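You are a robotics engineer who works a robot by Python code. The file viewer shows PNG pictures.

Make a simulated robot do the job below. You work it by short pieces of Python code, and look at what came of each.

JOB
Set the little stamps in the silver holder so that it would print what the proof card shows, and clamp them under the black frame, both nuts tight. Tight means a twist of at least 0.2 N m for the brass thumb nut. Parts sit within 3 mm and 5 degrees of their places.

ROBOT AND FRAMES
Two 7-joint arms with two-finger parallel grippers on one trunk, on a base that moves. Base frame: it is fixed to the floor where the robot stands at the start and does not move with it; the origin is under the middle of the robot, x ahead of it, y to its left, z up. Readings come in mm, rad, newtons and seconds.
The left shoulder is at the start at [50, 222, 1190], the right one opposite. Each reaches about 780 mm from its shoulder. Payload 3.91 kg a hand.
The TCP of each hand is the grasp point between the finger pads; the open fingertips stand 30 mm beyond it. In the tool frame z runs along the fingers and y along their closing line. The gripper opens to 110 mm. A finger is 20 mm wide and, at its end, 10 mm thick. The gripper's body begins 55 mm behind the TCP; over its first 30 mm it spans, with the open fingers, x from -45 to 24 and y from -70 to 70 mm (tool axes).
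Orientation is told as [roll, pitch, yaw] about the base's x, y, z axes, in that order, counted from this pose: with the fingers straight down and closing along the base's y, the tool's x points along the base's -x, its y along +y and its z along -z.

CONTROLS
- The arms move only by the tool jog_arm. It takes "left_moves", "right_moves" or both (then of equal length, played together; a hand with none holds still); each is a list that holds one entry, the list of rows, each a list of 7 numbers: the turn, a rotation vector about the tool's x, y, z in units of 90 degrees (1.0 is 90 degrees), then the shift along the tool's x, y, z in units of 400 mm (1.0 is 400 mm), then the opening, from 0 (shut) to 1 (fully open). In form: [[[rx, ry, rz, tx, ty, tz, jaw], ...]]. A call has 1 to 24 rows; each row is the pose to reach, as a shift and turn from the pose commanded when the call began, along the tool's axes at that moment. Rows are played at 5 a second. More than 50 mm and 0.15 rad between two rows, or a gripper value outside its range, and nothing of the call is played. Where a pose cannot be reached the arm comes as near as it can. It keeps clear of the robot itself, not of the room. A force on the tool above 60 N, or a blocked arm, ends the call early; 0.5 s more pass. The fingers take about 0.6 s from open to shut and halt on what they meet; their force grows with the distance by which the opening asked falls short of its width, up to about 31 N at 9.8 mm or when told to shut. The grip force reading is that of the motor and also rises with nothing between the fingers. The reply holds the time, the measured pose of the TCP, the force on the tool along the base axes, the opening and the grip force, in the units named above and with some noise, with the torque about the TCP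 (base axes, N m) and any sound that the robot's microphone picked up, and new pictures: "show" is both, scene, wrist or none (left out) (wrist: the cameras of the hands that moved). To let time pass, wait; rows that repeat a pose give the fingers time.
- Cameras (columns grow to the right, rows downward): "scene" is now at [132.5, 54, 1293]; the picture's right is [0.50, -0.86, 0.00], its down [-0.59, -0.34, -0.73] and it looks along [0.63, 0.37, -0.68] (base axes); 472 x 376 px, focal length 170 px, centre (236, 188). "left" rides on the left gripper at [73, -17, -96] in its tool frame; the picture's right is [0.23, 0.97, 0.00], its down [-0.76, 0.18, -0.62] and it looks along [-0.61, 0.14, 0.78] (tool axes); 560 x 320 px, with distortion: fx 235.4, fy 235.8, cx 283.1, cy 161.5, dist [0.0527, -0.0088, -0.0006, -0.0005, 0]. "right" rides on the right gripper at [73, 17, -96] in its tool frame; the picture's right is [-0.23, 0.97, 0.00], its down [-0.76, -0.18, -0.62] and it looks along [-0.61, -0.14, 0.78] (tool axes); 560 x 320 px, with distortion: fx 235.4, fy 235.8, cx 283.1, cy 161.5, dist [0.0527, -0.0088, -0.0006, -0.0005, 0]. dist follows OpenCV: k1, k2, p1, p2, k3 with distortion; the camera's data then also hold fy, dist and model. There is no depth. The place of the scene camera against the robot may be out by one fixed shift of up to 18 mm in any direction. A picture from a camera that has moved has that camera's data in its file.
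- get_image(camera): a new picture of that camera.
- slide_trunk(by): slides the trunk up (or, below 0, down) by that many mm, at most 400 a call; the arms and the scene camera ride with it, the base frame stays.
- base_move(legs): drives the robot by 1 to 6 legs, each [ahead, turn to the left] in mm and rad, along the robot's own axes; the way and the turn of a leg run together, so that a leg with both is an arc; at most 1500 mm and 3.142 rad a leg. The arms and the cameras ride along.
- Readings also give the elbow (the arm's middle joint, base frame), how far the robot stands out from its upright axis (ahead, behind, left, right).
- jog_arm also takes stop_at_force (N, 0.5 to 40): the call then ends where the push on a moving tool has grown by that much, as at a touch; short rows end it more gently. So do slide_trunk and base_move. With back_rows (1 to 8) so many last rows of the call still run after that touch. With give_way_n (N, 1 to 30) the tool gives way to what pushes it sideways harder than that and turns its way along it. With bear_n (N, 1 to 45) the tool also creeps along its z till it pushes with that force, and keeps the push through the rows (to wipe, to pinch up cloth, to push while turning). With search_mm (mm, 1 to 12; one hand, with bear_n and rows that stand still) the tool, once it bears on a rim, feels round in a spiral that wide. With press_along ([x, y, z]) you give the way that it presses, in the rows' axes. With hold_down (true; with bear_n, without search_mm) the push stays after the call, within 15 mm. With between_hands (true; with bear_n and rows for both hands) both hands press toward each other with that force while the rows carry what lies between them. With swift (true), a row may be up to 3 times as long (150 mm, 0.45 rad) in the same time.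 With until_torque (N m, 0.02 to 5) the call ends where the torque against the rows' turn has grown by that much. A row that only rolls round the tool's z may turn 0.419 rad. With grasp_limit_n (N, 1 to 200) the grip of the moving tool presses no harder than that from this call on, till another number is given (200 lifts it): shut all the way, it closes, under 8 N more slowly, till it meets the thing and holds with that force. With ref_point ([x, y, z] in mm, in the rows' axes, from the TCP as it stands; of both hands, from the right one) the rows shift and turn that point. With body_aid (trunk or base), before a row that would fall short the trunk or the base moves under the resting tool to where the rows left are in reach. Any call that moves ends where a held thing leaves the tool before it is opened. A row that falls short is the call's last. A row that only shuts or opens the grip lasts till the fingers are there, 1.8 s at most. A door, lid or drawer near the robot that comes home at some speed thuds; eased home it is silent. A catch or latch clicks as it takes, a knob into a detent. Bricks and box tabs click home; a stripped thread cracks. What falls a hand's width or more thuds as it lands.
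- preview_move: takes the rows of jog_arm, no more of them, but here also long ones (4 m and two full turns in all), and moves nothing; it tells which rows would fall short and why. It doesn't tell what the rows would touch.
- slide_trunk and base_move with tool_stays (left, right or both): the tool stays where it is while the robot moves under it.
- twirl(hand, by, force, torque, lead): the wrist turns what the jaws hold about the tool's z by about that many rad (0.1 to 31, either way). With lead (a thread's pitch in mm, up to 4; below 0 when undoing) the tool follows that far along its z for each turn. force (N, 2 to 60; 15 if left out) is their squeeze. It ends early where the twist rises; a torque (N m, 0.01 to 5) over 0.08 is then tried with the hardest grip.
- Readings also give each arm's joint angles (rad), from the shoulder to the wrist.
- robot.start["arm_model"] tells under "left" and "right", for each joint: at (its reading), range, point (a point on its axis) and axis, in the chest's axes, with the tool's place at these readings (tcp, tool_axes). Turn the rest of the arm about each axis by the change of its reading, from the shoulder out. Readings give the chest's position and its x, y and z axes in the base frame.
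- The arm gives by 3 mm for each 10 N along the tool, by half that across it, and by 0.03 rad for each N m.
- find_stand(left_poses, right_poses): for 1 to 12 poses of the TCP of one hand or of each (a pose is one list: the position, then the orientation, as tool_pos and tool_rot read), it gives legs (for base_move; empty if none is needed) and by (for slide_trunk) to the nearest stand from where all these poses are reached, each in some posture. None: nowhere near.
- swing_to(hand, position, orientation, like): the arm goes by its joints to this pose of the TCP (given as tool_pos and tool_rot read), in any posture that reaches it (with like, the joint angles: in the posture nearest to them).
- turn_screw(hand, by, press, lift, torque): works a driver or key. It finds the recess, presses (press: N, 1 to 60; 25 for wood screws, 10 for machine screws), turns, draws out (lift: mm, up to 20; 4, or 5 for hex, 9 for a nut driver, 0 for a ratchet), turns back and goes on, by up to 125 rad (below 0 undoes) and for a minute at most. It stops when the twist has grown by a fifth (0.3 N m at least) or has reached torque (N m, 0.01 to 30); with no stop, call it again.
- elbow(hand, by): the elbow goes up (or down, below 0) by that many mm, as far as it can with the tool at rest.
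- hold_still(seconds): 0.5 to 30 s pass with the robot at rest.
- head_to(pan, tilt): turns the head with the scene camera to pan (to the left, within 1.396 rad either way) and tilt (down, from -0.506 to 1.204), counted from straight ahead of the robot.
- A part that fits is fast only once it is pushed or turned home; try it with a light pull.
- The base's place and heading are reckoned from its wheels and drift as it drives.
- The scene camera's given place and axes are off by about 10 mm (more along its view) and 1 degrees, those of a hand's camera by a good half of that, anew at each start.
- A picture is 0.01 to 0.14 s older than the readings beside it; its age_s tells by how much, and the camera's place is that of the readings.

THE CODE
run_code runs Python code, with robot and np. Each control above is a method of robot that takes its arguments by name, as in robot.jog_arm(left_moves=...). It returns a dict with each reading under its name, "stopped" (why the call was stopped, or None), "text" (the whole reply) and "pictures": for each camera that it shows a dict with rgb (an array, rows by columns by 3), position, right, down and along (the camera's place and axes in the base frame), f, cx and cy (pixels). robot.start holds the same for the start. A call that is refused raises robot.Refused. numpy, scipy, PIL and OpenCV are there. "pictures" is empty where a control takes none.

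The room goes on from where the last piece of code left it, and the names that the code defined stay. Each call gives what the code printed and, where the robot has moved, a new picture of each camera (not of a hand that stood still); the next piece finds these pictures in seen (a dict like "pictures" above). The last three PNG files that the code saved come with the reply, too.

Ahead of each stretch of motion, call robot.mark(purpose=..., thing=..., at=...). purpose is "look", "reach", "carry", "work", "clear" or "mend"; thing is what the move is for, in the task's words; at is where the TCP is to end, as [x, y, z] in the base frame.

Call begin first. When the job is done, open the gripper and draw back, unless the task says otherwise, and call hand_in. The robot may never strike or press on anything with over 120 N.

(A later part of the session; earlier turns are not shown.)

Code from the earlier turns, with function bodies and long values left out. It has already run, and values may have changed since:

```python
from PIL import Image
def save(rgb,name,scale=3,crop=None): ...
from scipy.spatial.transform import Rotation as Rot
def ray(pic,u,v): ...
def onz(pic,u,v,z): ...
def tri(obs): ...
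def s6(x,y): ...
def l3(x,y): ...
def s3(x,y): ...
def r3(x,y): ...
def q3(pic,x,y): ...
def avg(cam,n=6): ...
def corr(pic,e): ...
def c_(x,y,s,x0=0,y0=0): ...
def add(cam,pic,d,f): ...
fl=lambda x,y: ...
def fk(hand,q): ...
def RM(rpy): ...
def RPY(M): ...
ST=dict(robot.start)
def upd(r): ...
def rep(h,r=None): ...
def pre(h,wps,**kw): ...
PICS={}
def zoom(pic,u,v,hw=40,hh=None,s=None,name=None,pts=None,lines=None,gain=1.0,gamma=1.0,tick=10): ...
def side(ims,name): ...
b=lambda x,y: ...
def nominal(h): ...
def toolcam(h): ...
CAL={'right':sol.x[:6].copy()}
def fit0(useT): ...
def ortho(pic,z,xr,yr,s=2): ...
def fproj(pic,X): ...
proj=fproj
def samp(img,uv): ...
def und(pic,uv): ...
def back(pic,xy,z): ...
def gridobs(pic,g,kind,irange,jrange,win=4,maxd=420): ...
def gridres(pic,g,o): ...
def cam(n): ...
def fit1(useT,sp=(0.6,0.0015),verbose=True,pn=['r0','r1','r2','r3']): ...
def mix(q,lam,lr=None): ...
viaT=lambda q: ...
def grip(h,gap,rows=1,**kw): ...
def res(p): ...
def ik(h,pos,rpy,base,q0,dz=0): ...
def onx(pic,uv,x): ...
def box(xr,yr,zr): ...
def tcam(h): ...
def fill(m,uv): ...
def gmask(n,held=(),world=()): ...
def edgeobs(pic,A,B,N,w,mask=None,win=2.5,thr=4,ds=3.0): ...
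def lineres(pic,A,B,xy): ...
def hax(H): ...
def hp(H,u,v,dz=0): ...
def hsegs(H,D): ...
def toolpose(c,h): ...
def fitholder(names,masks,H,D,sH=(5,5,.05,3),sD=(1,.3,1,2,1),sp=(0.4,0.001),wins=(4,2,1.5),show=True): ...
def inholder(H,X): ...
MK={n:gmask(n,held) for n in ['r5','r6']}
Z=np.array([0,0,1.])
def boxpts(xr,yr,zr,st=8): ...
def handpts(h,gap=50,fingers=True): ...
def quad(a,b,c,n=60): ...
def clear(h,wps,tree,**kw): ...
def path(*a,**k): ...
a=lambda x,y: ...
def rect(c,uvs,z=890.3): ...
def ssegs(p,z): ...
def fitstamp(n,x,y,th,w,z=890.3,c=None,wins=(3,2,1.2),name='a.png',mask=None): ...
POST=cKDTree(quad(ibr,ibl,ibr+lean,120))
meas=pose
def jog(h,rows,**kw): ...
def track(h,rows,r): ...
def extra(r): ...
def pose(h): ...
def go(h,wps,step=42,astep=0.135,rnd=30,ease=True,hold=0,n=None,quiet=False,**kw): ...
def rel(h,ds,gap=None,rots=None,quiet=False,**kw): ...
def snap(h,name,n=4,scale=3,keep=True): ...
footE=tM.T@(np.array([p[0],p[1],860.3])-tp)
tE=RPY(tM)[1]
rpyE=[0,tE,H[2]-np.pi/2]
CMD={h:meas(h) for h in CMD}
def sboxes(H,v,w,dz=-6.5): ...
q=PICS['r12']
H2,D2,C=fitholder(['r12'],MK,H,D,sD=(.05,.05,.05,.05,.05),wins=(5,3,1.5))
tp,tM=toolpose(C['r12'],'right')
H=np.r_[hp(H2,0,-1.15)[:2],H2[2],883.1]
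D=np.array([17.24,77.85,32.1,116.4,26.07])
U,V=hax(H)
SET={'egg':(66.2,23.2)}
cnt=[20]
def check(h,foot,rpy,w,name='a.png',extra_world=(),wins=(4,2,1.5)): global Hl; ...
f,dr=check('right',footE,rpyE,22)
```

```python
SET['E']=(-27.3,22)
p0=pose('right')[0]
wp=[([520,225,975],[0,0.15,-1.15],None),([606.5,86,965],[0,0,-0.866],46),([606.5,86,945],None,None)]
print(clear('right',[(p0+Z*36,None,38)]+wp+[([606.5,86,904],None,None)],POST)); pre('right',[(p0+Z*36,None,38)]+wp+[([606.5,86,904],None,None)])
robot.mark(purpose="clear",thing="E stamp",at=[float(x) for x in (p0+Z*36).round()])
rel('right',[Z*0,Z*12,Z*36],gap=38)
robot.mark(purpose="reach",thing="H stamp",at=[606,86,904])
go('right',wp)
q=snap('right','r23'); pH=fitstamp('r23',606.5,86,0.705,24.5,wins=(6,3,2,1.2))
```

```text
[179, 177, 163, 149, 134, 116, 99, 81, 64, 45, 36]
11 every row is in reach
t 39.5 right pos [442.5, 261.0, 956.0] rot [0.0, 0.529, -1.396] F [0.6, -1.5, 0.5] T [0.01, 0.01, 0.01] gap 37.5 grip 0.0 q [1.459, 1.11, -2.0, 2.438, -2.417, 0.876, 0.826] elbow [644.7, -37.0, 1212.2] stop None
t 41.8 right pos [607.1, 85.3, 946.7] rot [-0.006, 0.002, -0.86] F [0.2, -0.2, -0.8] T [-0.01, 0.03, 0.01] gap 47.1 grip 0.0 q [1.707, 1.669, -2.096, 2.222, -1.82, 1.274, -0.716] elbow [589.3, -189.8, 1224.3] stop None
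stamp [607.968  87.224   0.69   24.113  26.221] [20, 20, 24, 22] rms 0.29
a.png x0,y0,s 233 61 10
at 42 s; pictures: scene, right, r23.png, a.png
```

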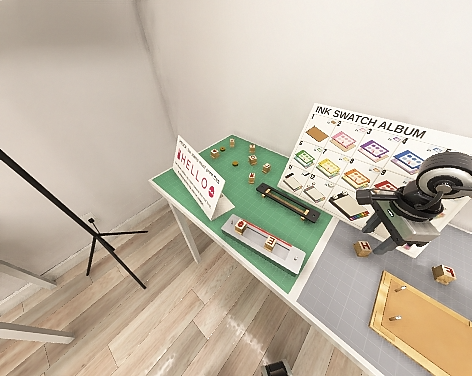

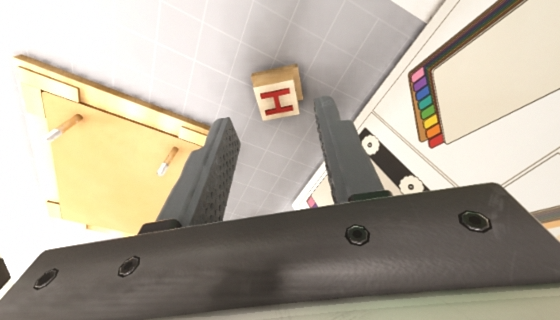

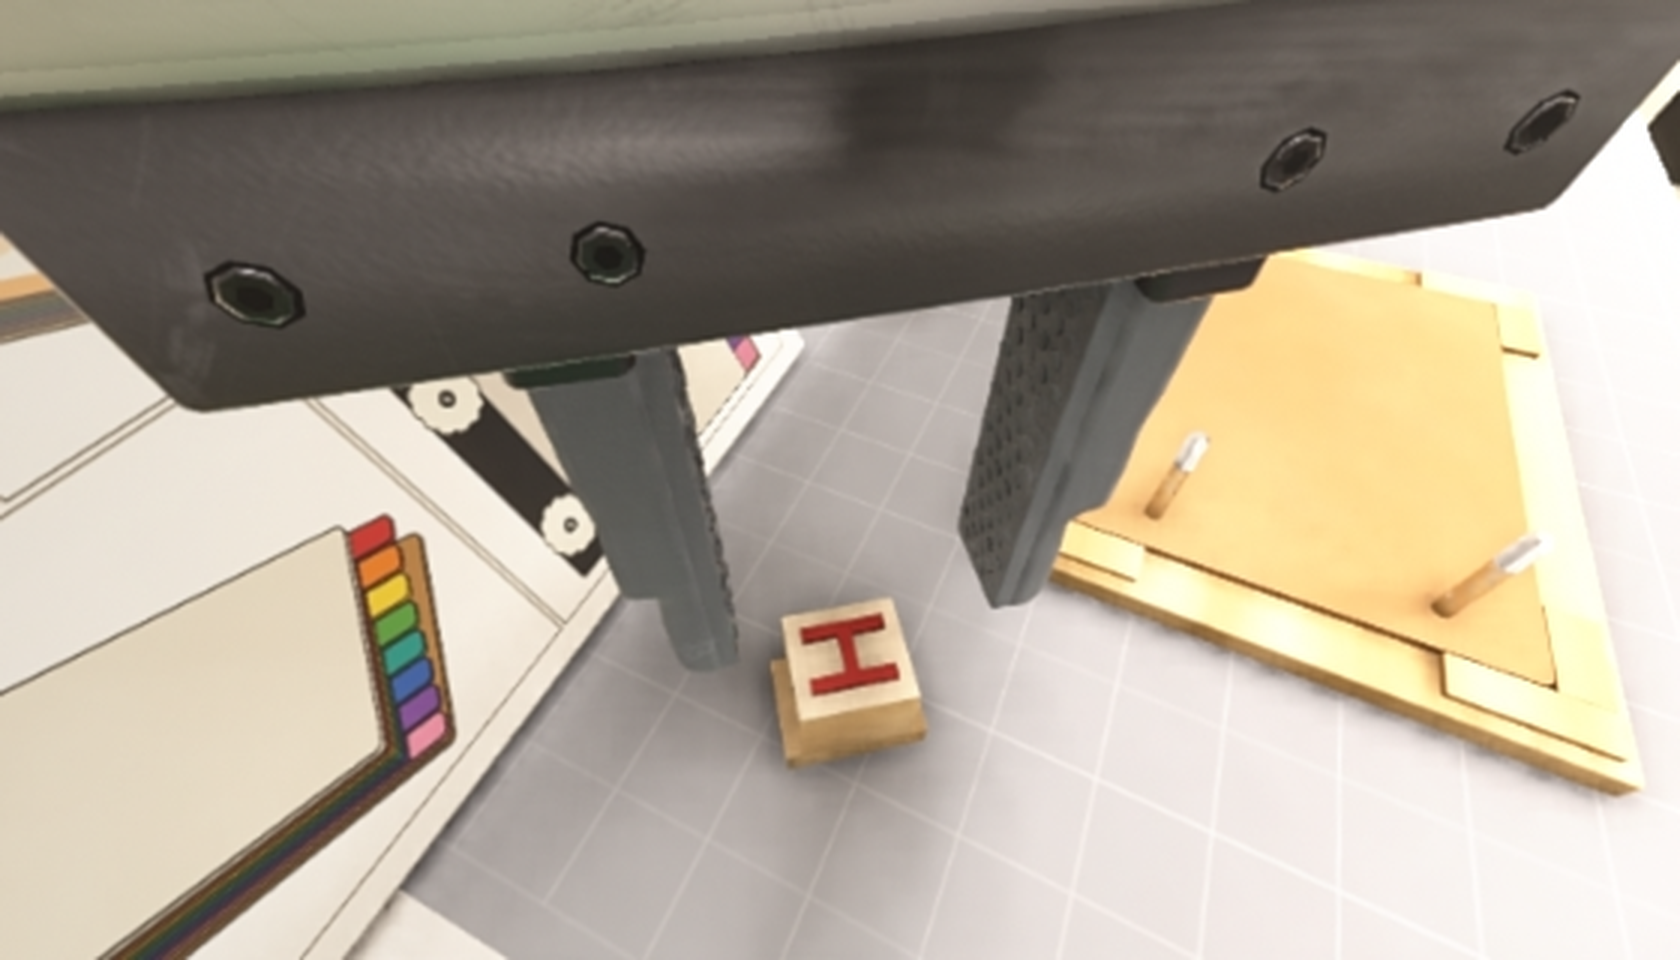

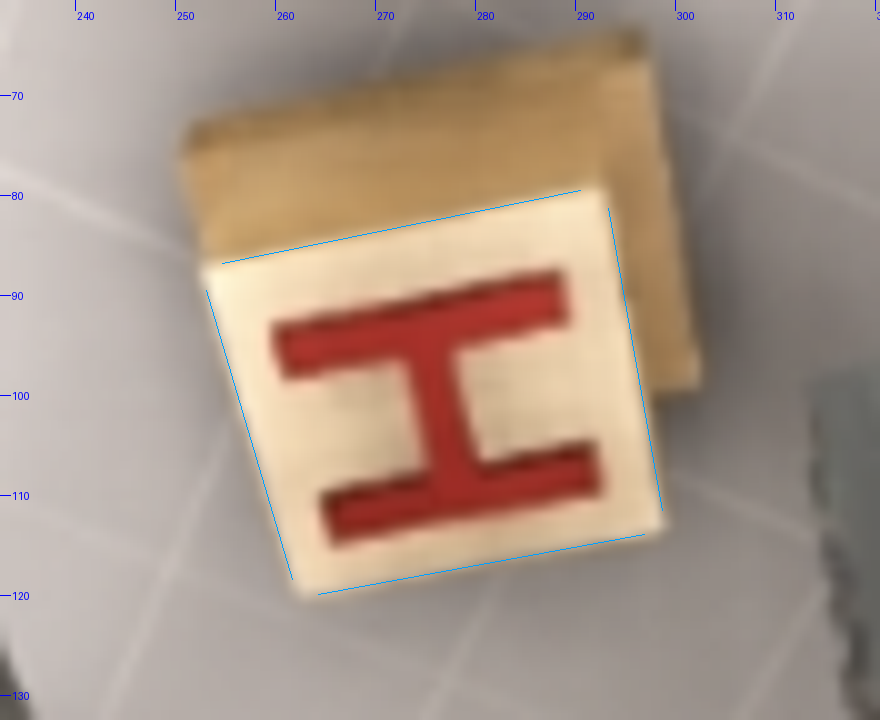

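```python
ZT=860.3
def pick(h,p,yaw,off=0.0,name='b.png'):
    rpy=[0,0,yaw]; Vs=hax([0,0,p[2]])[1]
    go(h,[(np.array([p[0],p[1],ZT+43.5])+Vs*off,rpy,40)],step=22)
    cnt[0]+=1; n=h[0]+str(cnt[0]); snap(h,n,keep=False); p1=fitstamp(n,*p[:4],z=ZT+30,name=name)
    tp,tM=toolpose(cam(n),h); foot=tM.T@(np.array([p1[0],p1[1],ZT])-tp); print('foot in hand',foot,'rpy',RPY(tM))
    return foot,RPY(tM),p1
footH,rp,pH=pick('right',pH,pH[2]-np.pi/2)
assert abs(footH[0])<2.5 and abs(footH[1])<3
rel('right',[Z*0],gap=0); footH[1]=0.05
rpyH=[0,rp[1],H[2]-np.pi/2]; tgt=hp(H,0,-52.8,30)-RM(rpyH)@footH
robot.mark(purpose="carry",thing="H stamp",at=[float(x) for x in (tgt-Z*36.5).round()])
go('right',[([600,95,950],None,None),(tgt+[25,-30,12],rpyH,None),(tgt,None,None)])
f,dr=check('right',footH,rpyH,24)
```

```text
t 43.0 right pos [607.9, 87.2, 902.8] rot [0.0, 0.002, -0.874] F [0.7, 0.5, 0.6] T [0.03, 0.0, 0.03] gap 38.9 grip 0.0 q [1.613, 1.588, -2.169, 2.154, -1.902, 1.112, -0.651] elbow [599.9, -168.5, 1222.9] stop None
stamp [606.358  87.97    0.686  23.904  26.286] [23, 0, 30, 10] rms 0.37
b.png x0,y0,s 228 97 10
foot in hand [ 1.351 -0.482 42.29 ] rpy [ 0.     0.001 -0.875]
t 43.6 right pos [608.0, 87.2, 902.8] rot [0.001, 0.002, -0.877] F [0.2, -0.1, 0.1] T [-0.01, 0.02, -0.01] gap 24.8 grip 31.5 q [1.613, 1.59, -2.169, 2.154, -1.902, 1.112, -0.651] elbow [599.9, -168.5, 1222.9] stop None
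t 45.7 right pos [445.0, 247.7, 954.4] rot [0.003, 0.002, -1.398] F [0.0, -0.4, -0.9] T [-0.01, -0.01, 0.0] gap 24.8 grip 31.0 q [1.574, 0.824, -1.941, 2.239, -1.806, 1.283, 0.677] elbow [638.7, 50.2, 1231.7] stop None
r24 foot [  1.06 -52.39  28.87] turn needed [-0.001  0.002  0.001] holder shift [-1.027 -0.043  0.    -0.385]
a.png x0,y0,s 170 0 4
at 46 s; pictures: scene, right, b.png, a.png
```

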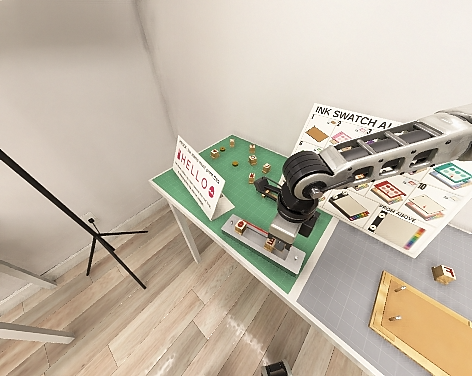

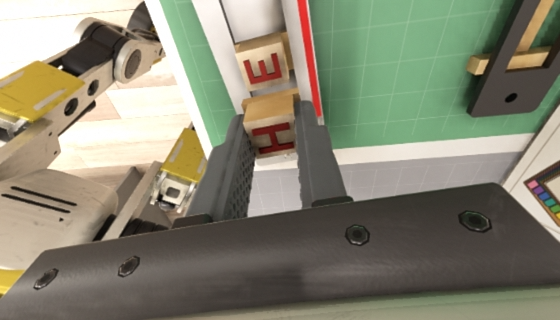

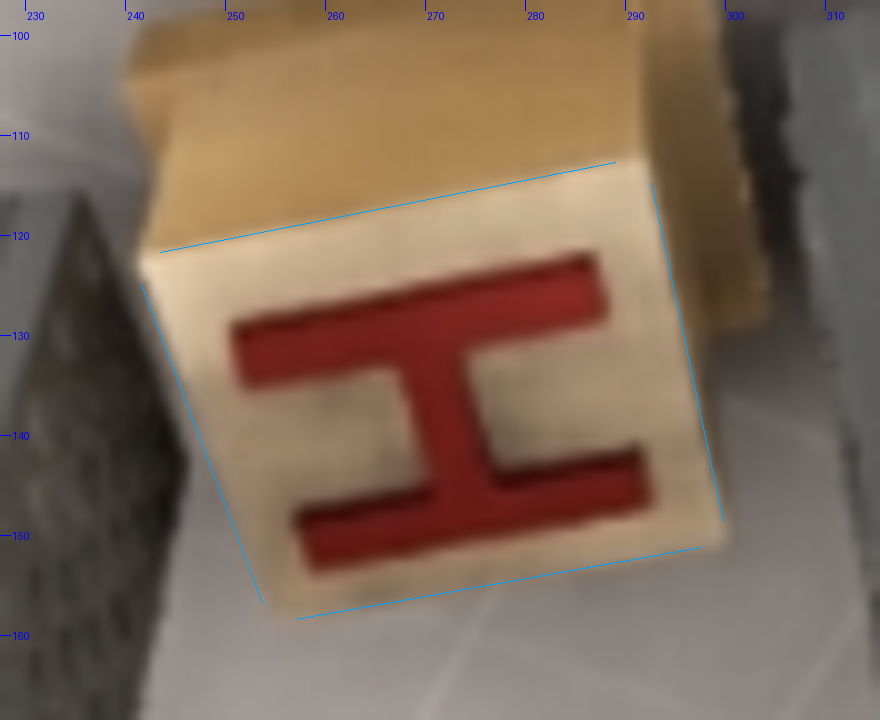

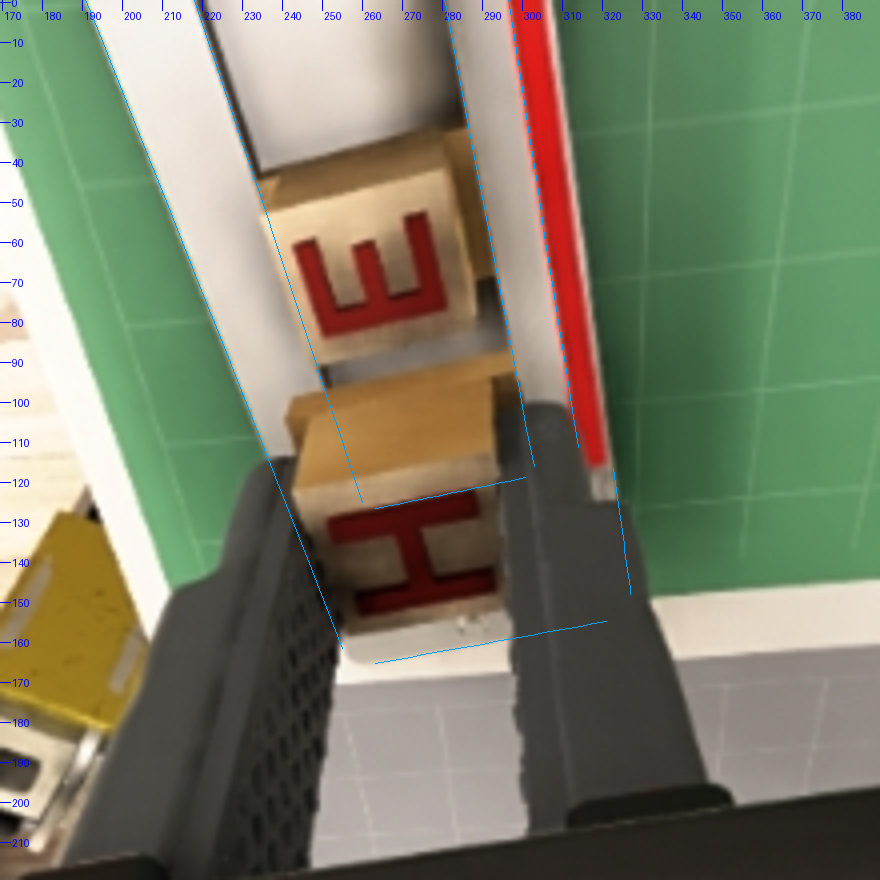

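```python
def inset(n,key,name=None):
    c,Hh=PICS[n]['fit']; v,w=SET[key]; X=hp(Hh,0,v,23.3)
    p=fitstamp(n,X[0],X[1],Hh[2],w,z=X[2],c=c,name=name); r=inholder(Hh,[p[0],p[1],X[2]]); print(key,'in holder',r,'angle',round(p[2]-Hh[2],3),'w',p[3].round(1)); return r,p
rE,_=inset('r24','E'); gapv=rE[1]-11-(f[1]+12); print('gap',gapv)
dv=gapv-1.8
d=U*(0.1-f[0])+V*dv
rel('right',[d-Z*3,d-Z*16,d-Z*(f[2]-2.5)])
f,dr=check('right',footH,rpyH,24)
def seat(h,f,dv=0.0,u0=0.1):
    d=U*(u0-f[0])+V*dv; z=f[2]+6.7
    return rel(h,[d-Z*max(f[2]-1.5,0.3)]+[d-Z*x for x in (z-6,z-3,z-1,z+.5,z+1.5,z+2.5,z+3.5)],stop_at_force=4)
if abs(f[0])<1.2:
    seat('right',f); f,dr=check('right',footH,rpyH,24)
```

```text
stamp [440.887 272.477   0.172  22.216  27.045] [23, 19, 29, 9] rms 0.56
E in holder [  0.775 -27.894  23.3  ] angle -0.002 w 22.2
gap 1.4981858276098379
t 46.7 right pos [445.2, 247.9, 927.0] rot [0.003, 0.002, -1.396] F [0.0, 1.1, 0.2] T [0.01, -0.02, 0.03] gap 24.8 grip 31.2 q [1.532, 0.799, -1.995, 2.204, -1.874, 1.229, 0.689] elbow [640.3, 58.9, 1221.3] stop None
r25 foot [  0.32 -48.65   2.06] turn needed [-0.002  0.002 -0.001] holder shift [ 0.305 -3.132 -0.    -0.486]
a.png x0,y0,s 170 0 4
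t 48.9 right pos [445.0, 247.3, 918.7] rot [0.003, 0.002, -1.396] F [-0.3, -0.3, 0.0] T [0.01, -0.02, -0.01] gap 24.8 grip 31.3 q [1.511, 0.792, -2.002, 2.19, -1.897, 1.216, 0.695] elbow [636.2, 59.7, 1213.0] stop stopped in row 8 (right hand): the force on the tool changed by as much as was asked; the commanded pose now lies on the row's line, as far along as the tool got
r26 foot [ -0.23 -49.82  -6.51] turn needed [-0.002  0.003 -0.001] holder shift [ 0.263 -2.146 -0.    -0.491]
a.png x0,y0,s 170 0 4
at 49 s; pictures: scene, right, a.png
```

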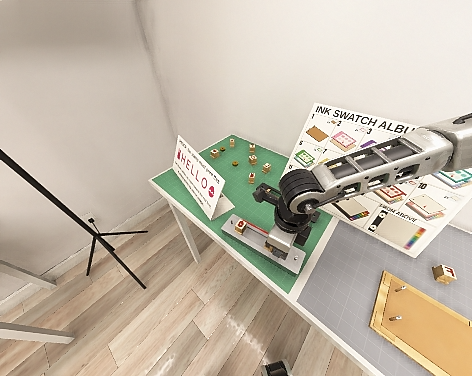

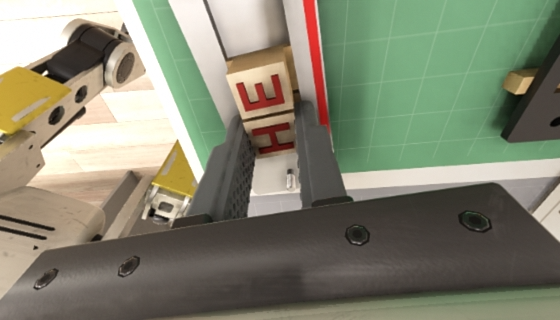

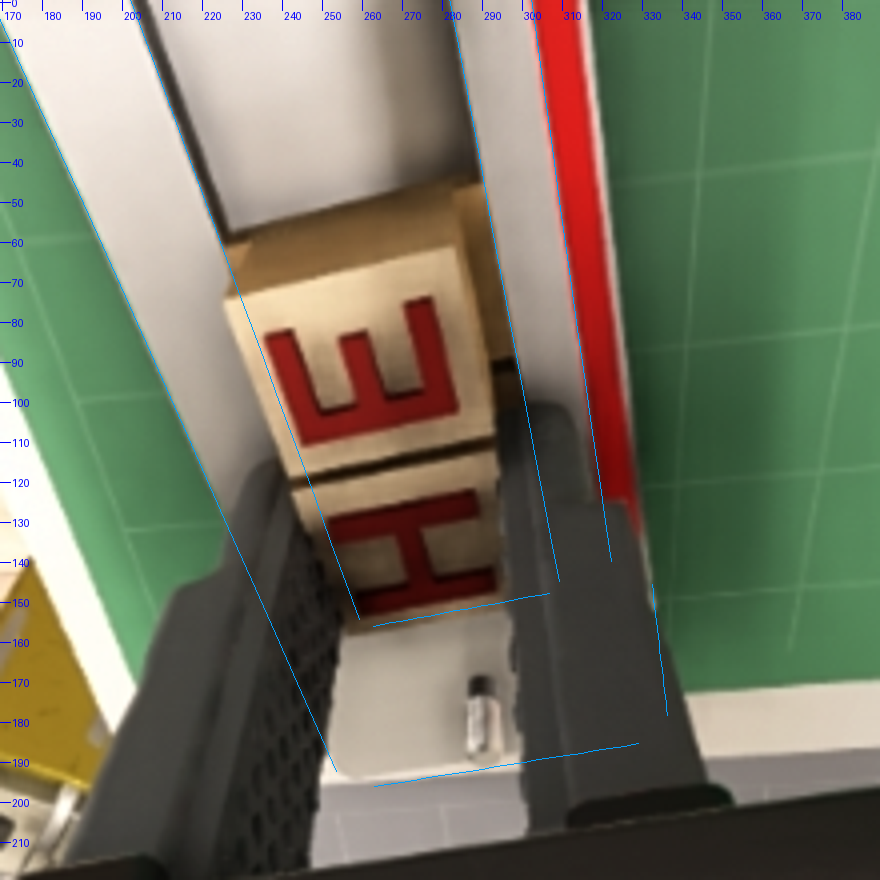

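```python
SET['H']=(-52.3,24); SET['E']=(-27.6,22)
robot.mark(purpose="clear",thing="H stamp",at=[597,36,1130])
rel('right',[Z*0,Z*12,Z*40],gap=38)
wp=[([500,225,1030],None,None),([580,130,1095],None,None),([597,36,1130],None,60)]
print(clear('right',wp,POST)); pre('right',wp)
go('right',wp)
snap('scene','s8'); snap('right','r27')
l1=cam('l1'); s6c=corr(PICS['s6'],CAL['scene']); a=lambda x,y:c_(x,y,3)
print('pole hub',tri([(l1,*fl(657,450)),(s6c,*a(277,693))]),'feet',[onz(s6c,*a(*u),0).round() for u in[(428,858),(437,687),(250,820)]])
print('leg',onz(l1,*fl(482,770),0),onz(s6c,*a(203,1020),0),onz(l1,*fl(455,567),0))
print('card top right',tri([(s6c,*a(672,497)),(corr(PICS['s8'],CAL['scene']),225.5,181)]))
```

```text
t 50.1 right pos [444.5, 246.1, 958.8] rot [0.003, 0.002, -1.396] F [0.3, -0.7, 1.1] T [-0.01, -0.03, 0.0] gap 37.6 grip 0.0 q [1.59, 0.826, -1.939, 2.251, -1.792, 1.288, 0.682] elbow [642.2, 51.8, 1232.1] stop None
[200, 194, 186, 176, 165, 157, 153, 151, 150]
9 every row is in reach
t 52.3 right pos [595.4, 35.9, 1130.1] rot [-0.002, 0.005, -1.393] F [-0.5, 0.4, 1.4] T [0.0, 0.01, 0.0] gap 59.7 grip 0.1 q [2.016, 1.874, -1.576, 2.335, -1.363, 1.957, -0.272] elbow [554.6, -226.5, 1205.2] stop None
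pole hub (array([  15.1, 1155.7,  414. ]), [3.6, 3.6]) feet [array([ 22., 897.,   0.]), array([ 242., 1309.,    0.]), array([-235., 1289.,    0.])]
leg [-400.86   942.416    0.   ] [-397.817  941.604    0.   ] [-422.682 1370.238    0.   ]
card top right (array([ 415.4,  406.6, 1053.3]), [0.4, 0.4])
at 52 s; pictures: scene, right, s8.png, r27.png
```

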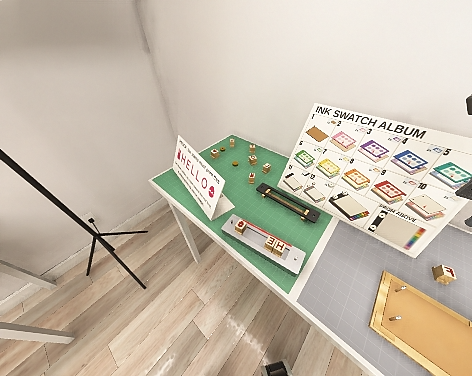

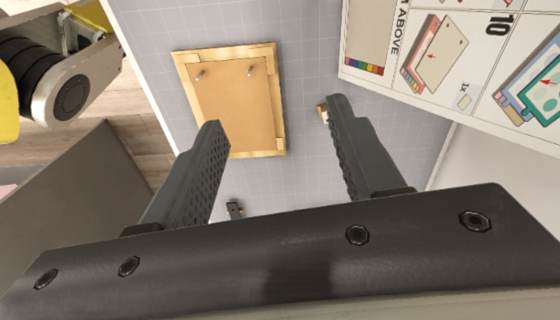

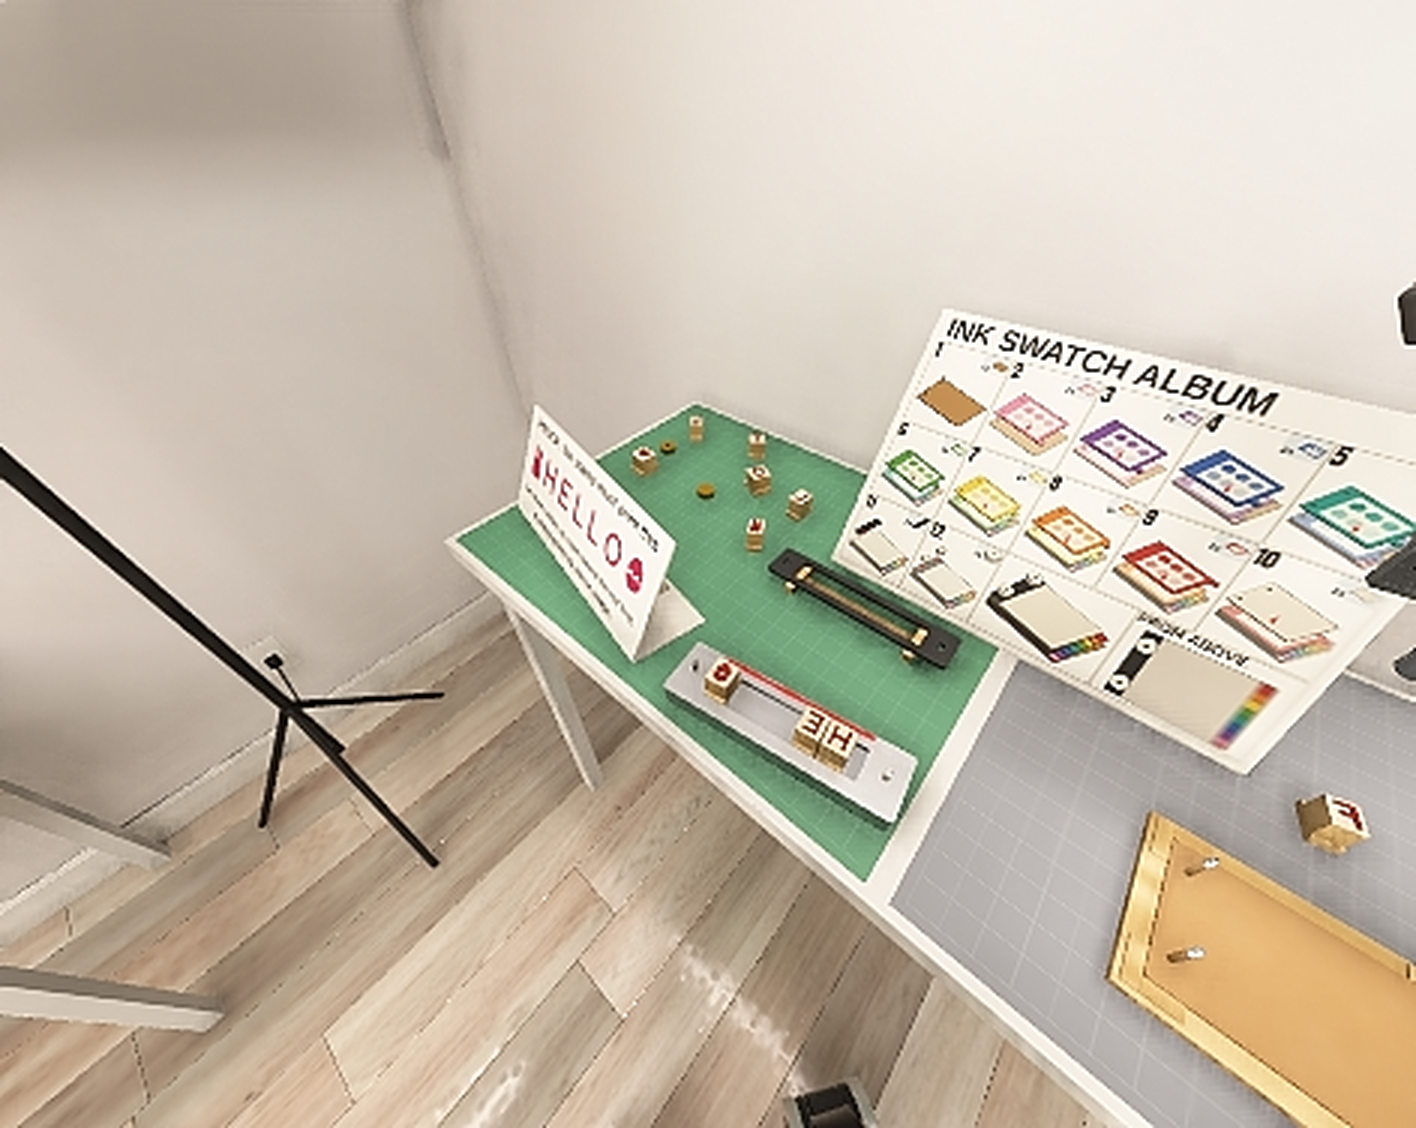

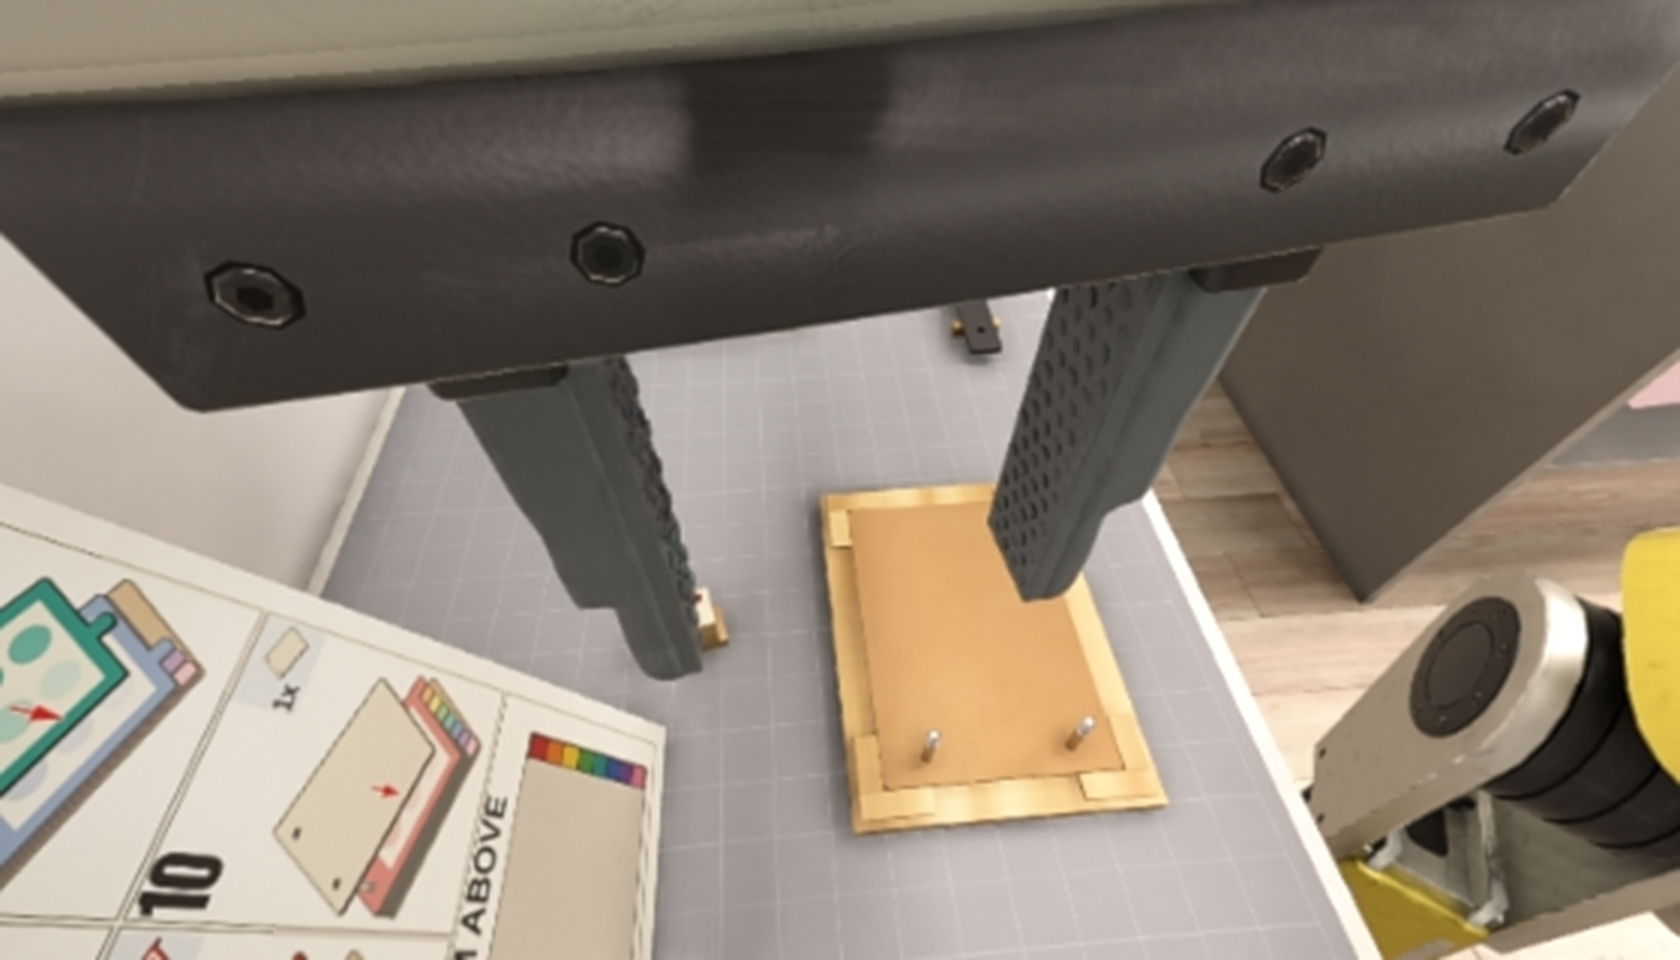

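```python
s8c=corr(PICS['s8'],CAL['scene'])
def onplane(c,uv,p,n):
    o,r=ray(c,*uv); return o+r*((p-o)@n)/(r@n)
for c,cc,cc2,tr,bl,tl in [(s6c,(630,634),(704,595),(672,497),(507,482),(527,371)),(s8c,(634,660),(706,622),(677,543),(518,503),(536,403))]:
    A=onz(c,*a(*cc),ZT);B=onz(c,*a(*cc2),ZT);Lb=onz(c,*a(*bl),ZT); n=(Lb-A)/np.linalg.norm(Lb-A)
    print(A,B,Lb,onplane(c,a(*tr),A,n),onplane(c,a(*tl),Lb,n))
CARD=(A,Lb,onplane(c,a(*tr),A,n))
for k,uv,z in [('La',(696,421),891),('T',(756,435),891),('O',(757,471),891),('Ld',(800,496),891),('rab',(756,526),891),('x',(643,453),891),('n1',(705,488),870),('n2',(668,445),870),('fL',(787,563),878),('fR',(940,646),878)]: print(k,onz(s8c,*a(*uv),z).round())
ql=np.array([1.5,1.0,-1.7,1.6,-1.6,1.3,0.]); ql=np.array(ST['left_joint angles'])
def sh(b): return np.array([b[0],b[1],0])+Rot.from_euler('z',b[2]).apply([50,222,0])+[0,0,1236]
for b in [(105,440,-0.35),(105,470,-0.4),(110,420,-0.45),(110,500,-0.3)]:
    print(b,sh(b).round(),[int(np.linalg.norm(np.array(p)+[0,0,190]-sh(b))) for p in [(762,728,904),(762,728,960),(700,750,892),(711,540,895),(610,312,895),(426,342,920),(426,342,965),(419,400,925),(419,400,960),(453,200,925)]])
```

```text
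[393.95  465.551 860.3  ] [483.268 446.943 860.3  ] [448.013 792.983 860.3  ] [ 456.448  455.232 1004.67 ] [515.726 781.803 998.893]
[392.697 466.672 860.3  ] [483.349 445.729 860.3  ] [455.528 801.373 860.3  ] [456.891 454.621 996.249] [519.244 789.412 997.468]
La [760. 734. 891.]
T [793. 632. 891.]
O [718. 567. 891.]
Ld [712. 486. 891.]
rab [623. 490. 891.]
x [638. 727. 891.]
n1 [658. 615. 870.]
n2 [701. 740. 870.]
fL [608. 427. 878.]
fR [618. 233. 878.]
(105, 440, -0.35) [ 228.  631. 1236.] [560, 549, 510, 514, 520, 372, 359, 323, 312, 501]
(105, 470, -0.4) [ 238.  655. 1236.] [548, 536, 496, 510, 528, 386, 374, 335, 324, 517]
(110, 420, -0.45) [ 252.  598. 1236.] [545, 533, 497, 487, 482, 334, 320, 286, 273, 462]
(110, 500, -0.3) [ 223.  697. 1236.] [557, 546, 503, 534, 566, 427, 416, 375, 366, 560]
at 52 s; pictures: none, as the robot has not moved
```

```python
robot.mark(purpose="reach",thing="L stamp",at=[712,490,904])
r=upd(robot.head_to(pan=0.45,tilt=0.6)); snap('scene','s9',2);
```

```text
at 54 s; pictures: scene, s9.png
```

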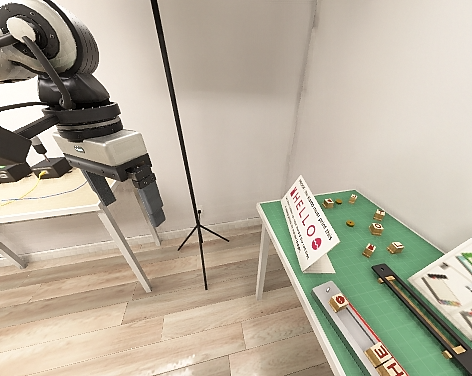

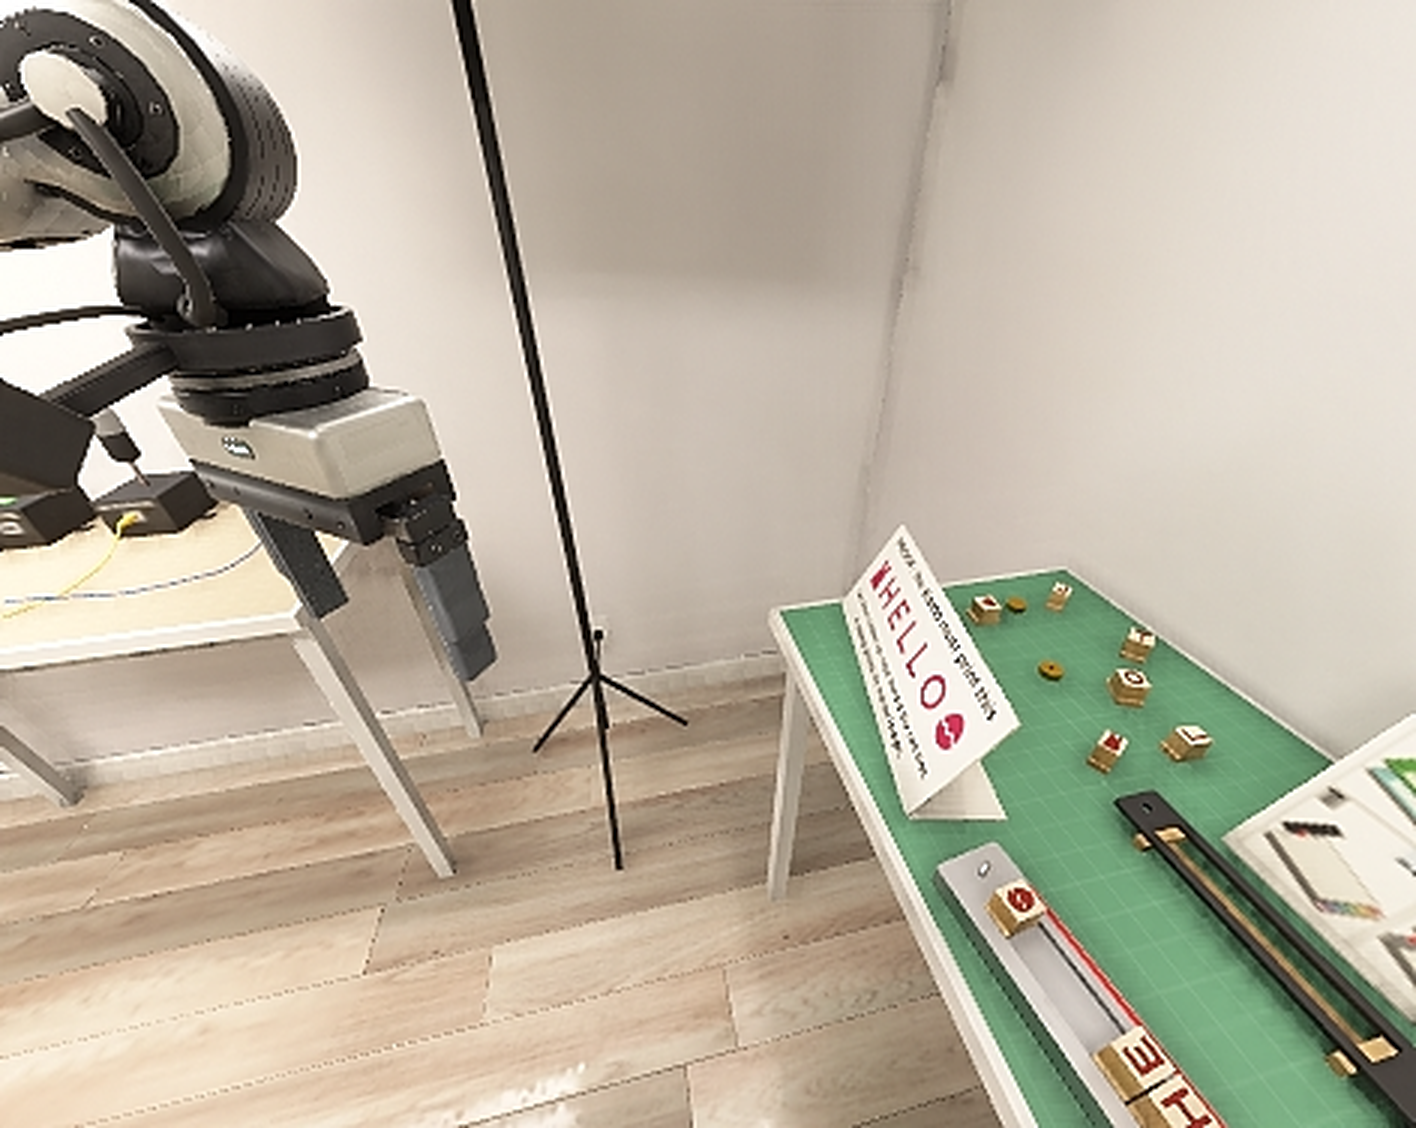

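```python
r=upd(robot.base_move(legs=[[0,0.69],[355,0],[0,-2.13]])); print(r['text'])
CMD={h:meas(h) for h in CMD}
snap('scene','s10'); snap('left','l2');
```

```text
t: 63.0
left_tool_pos: [472.7, 603.1, 1184.1]
left_tool_rot: [-0.001, -0.001, -0.434]
left_contact_force: [-1.0, -0.7, -0.5]
left_torque: [-0.03, 0.03, 0.02]
left_finger_gap: 110.2
left_grip_force: 0.1
left_joint angles: [0.225, 1.881, 0.236, 2.344, -1.026, 1.672, -2.339]
left_elbow: [361.1, 869.0, 1334.5]
right_tool_pos: [146.4, -28.3, 1130.7]
right_tool_rot: [-0.002, 0.003, -2.809]
right_contact_force: [-0.2, -1.1, 0.1]
right_torque: [0.01, 0.0, 0.0]
right_finger_gap: 59.7
right_grip_force: 0.1
right_joint angles: [2.009, 1.869, -1.573, 2.335, -1.361, 1.957, -0.258]
right_elbow: [-119.9, -29.1, 1207.5]
trunk travel left (down, up): [-479.0, 4.0]
robot x, y, heading: [108.3, 432.3, -0.437]
stands out: [320.0, 293.0, 576.0, 572.0]
chest position: [107.7, 430.7, 1236.8]
chest axes: [[0.9067, -0.4218, 0.0], [0.4218, 0.9067, -0.0001], [0.0001, 0.0001, 1.0]]
head pan, tilt: [0.449, 0.6]
at 63 s; pictures: scene, right, left, s10.png, l2.png
```

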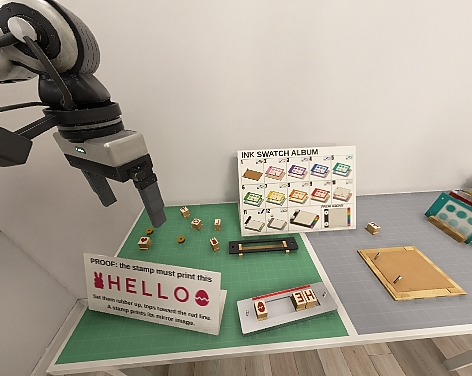

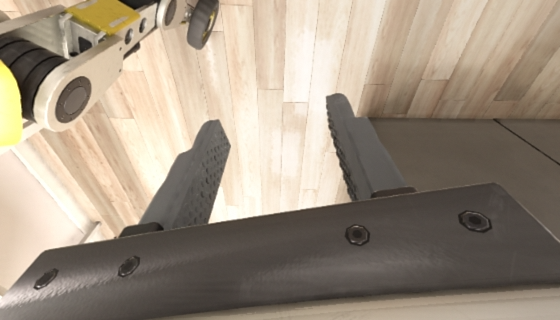

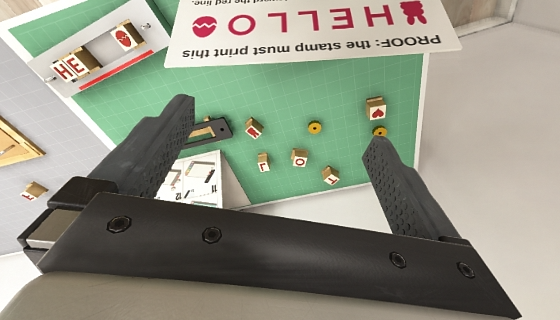

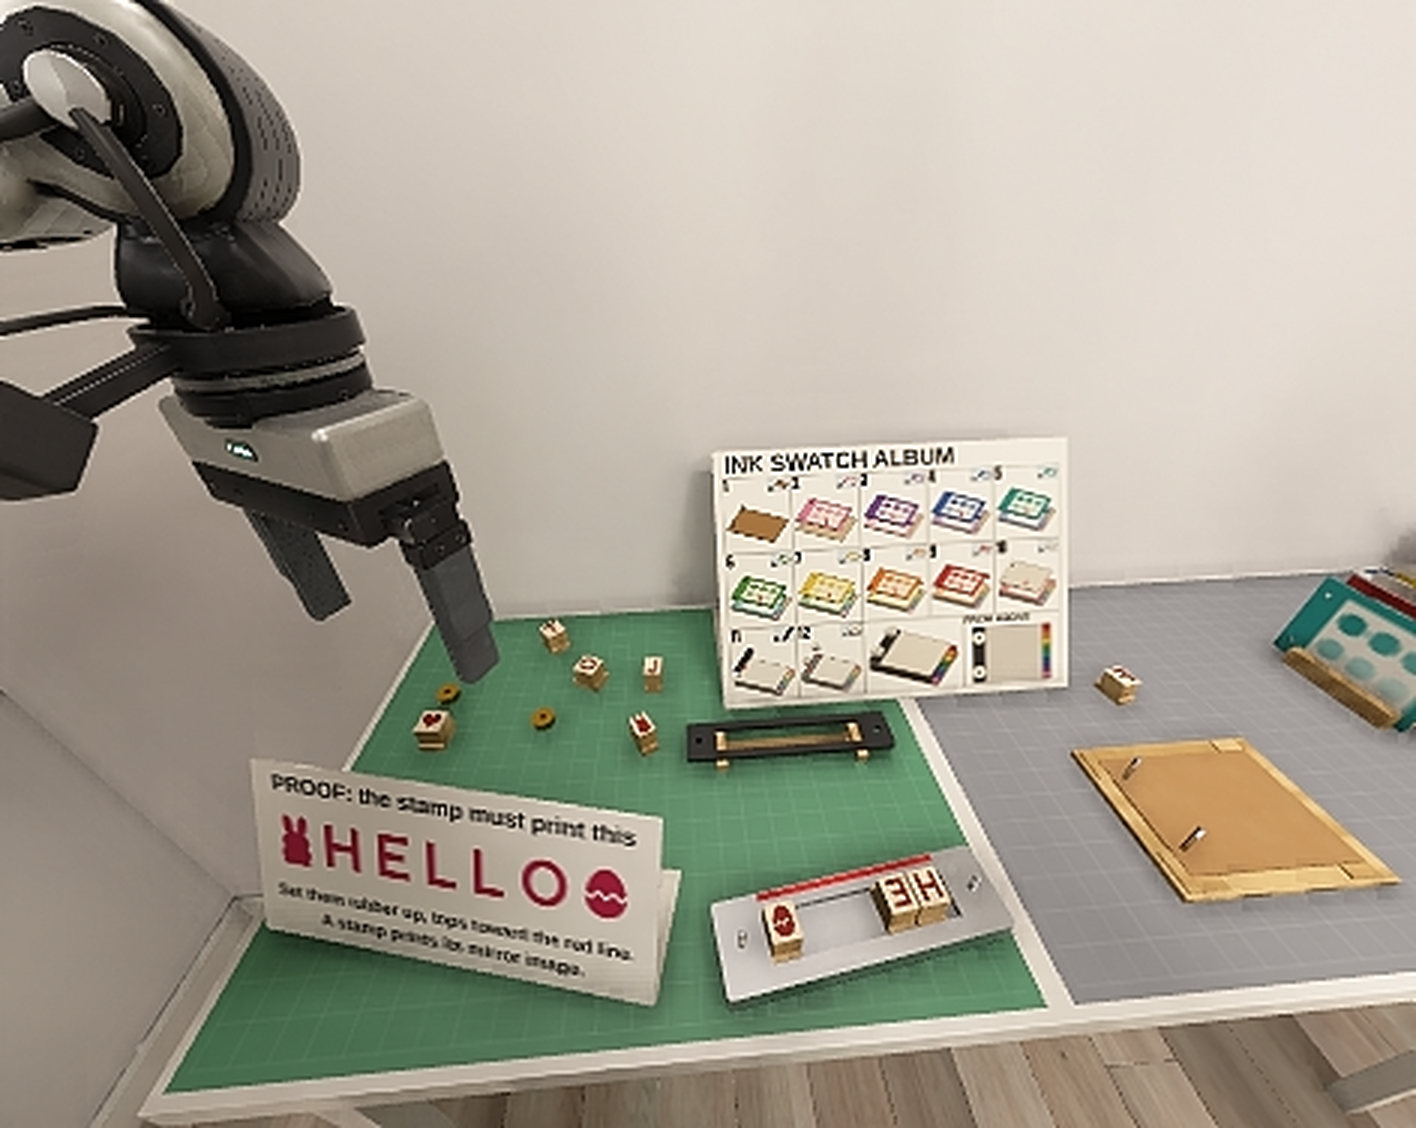

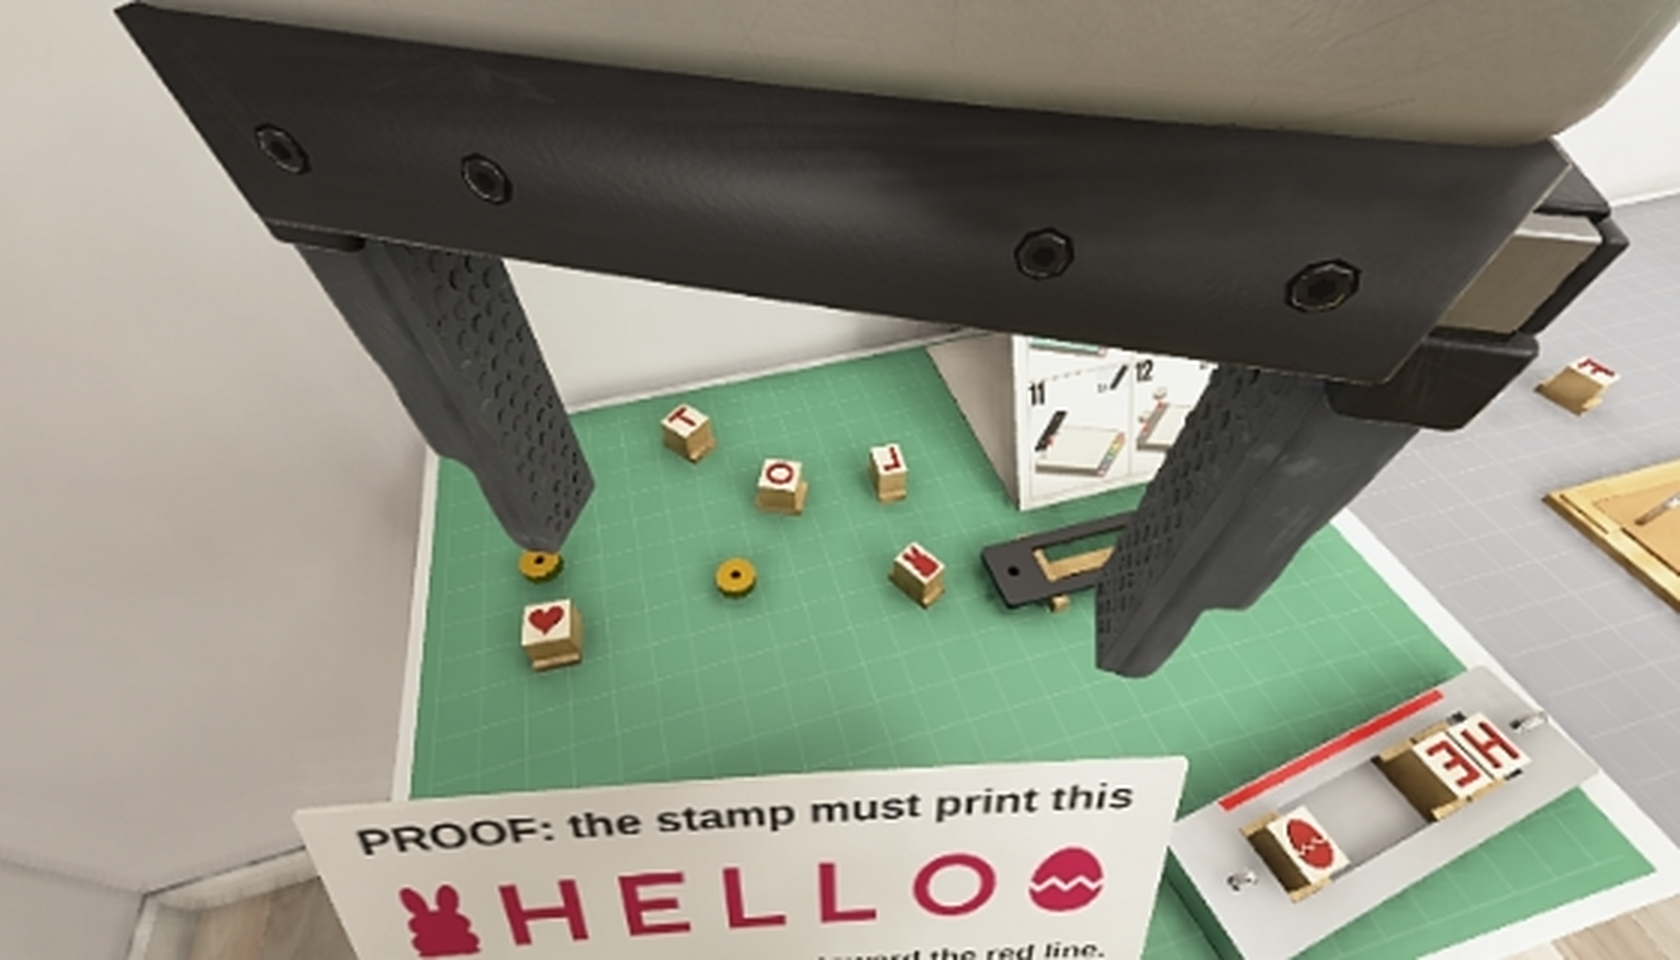

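```python
q=PICS['l0']
side([zoom(q,185,112,22,26,s=14),zoom(PICS['l1'],372,148,22,26,s=14)],'a.png')
o=ortho(cam('l2'),ZT,(500,880),(380,820),2.5); Image.fromarray(o).save('b.png')
```

```text
at 63 s; pictures: a.png, b.png
```

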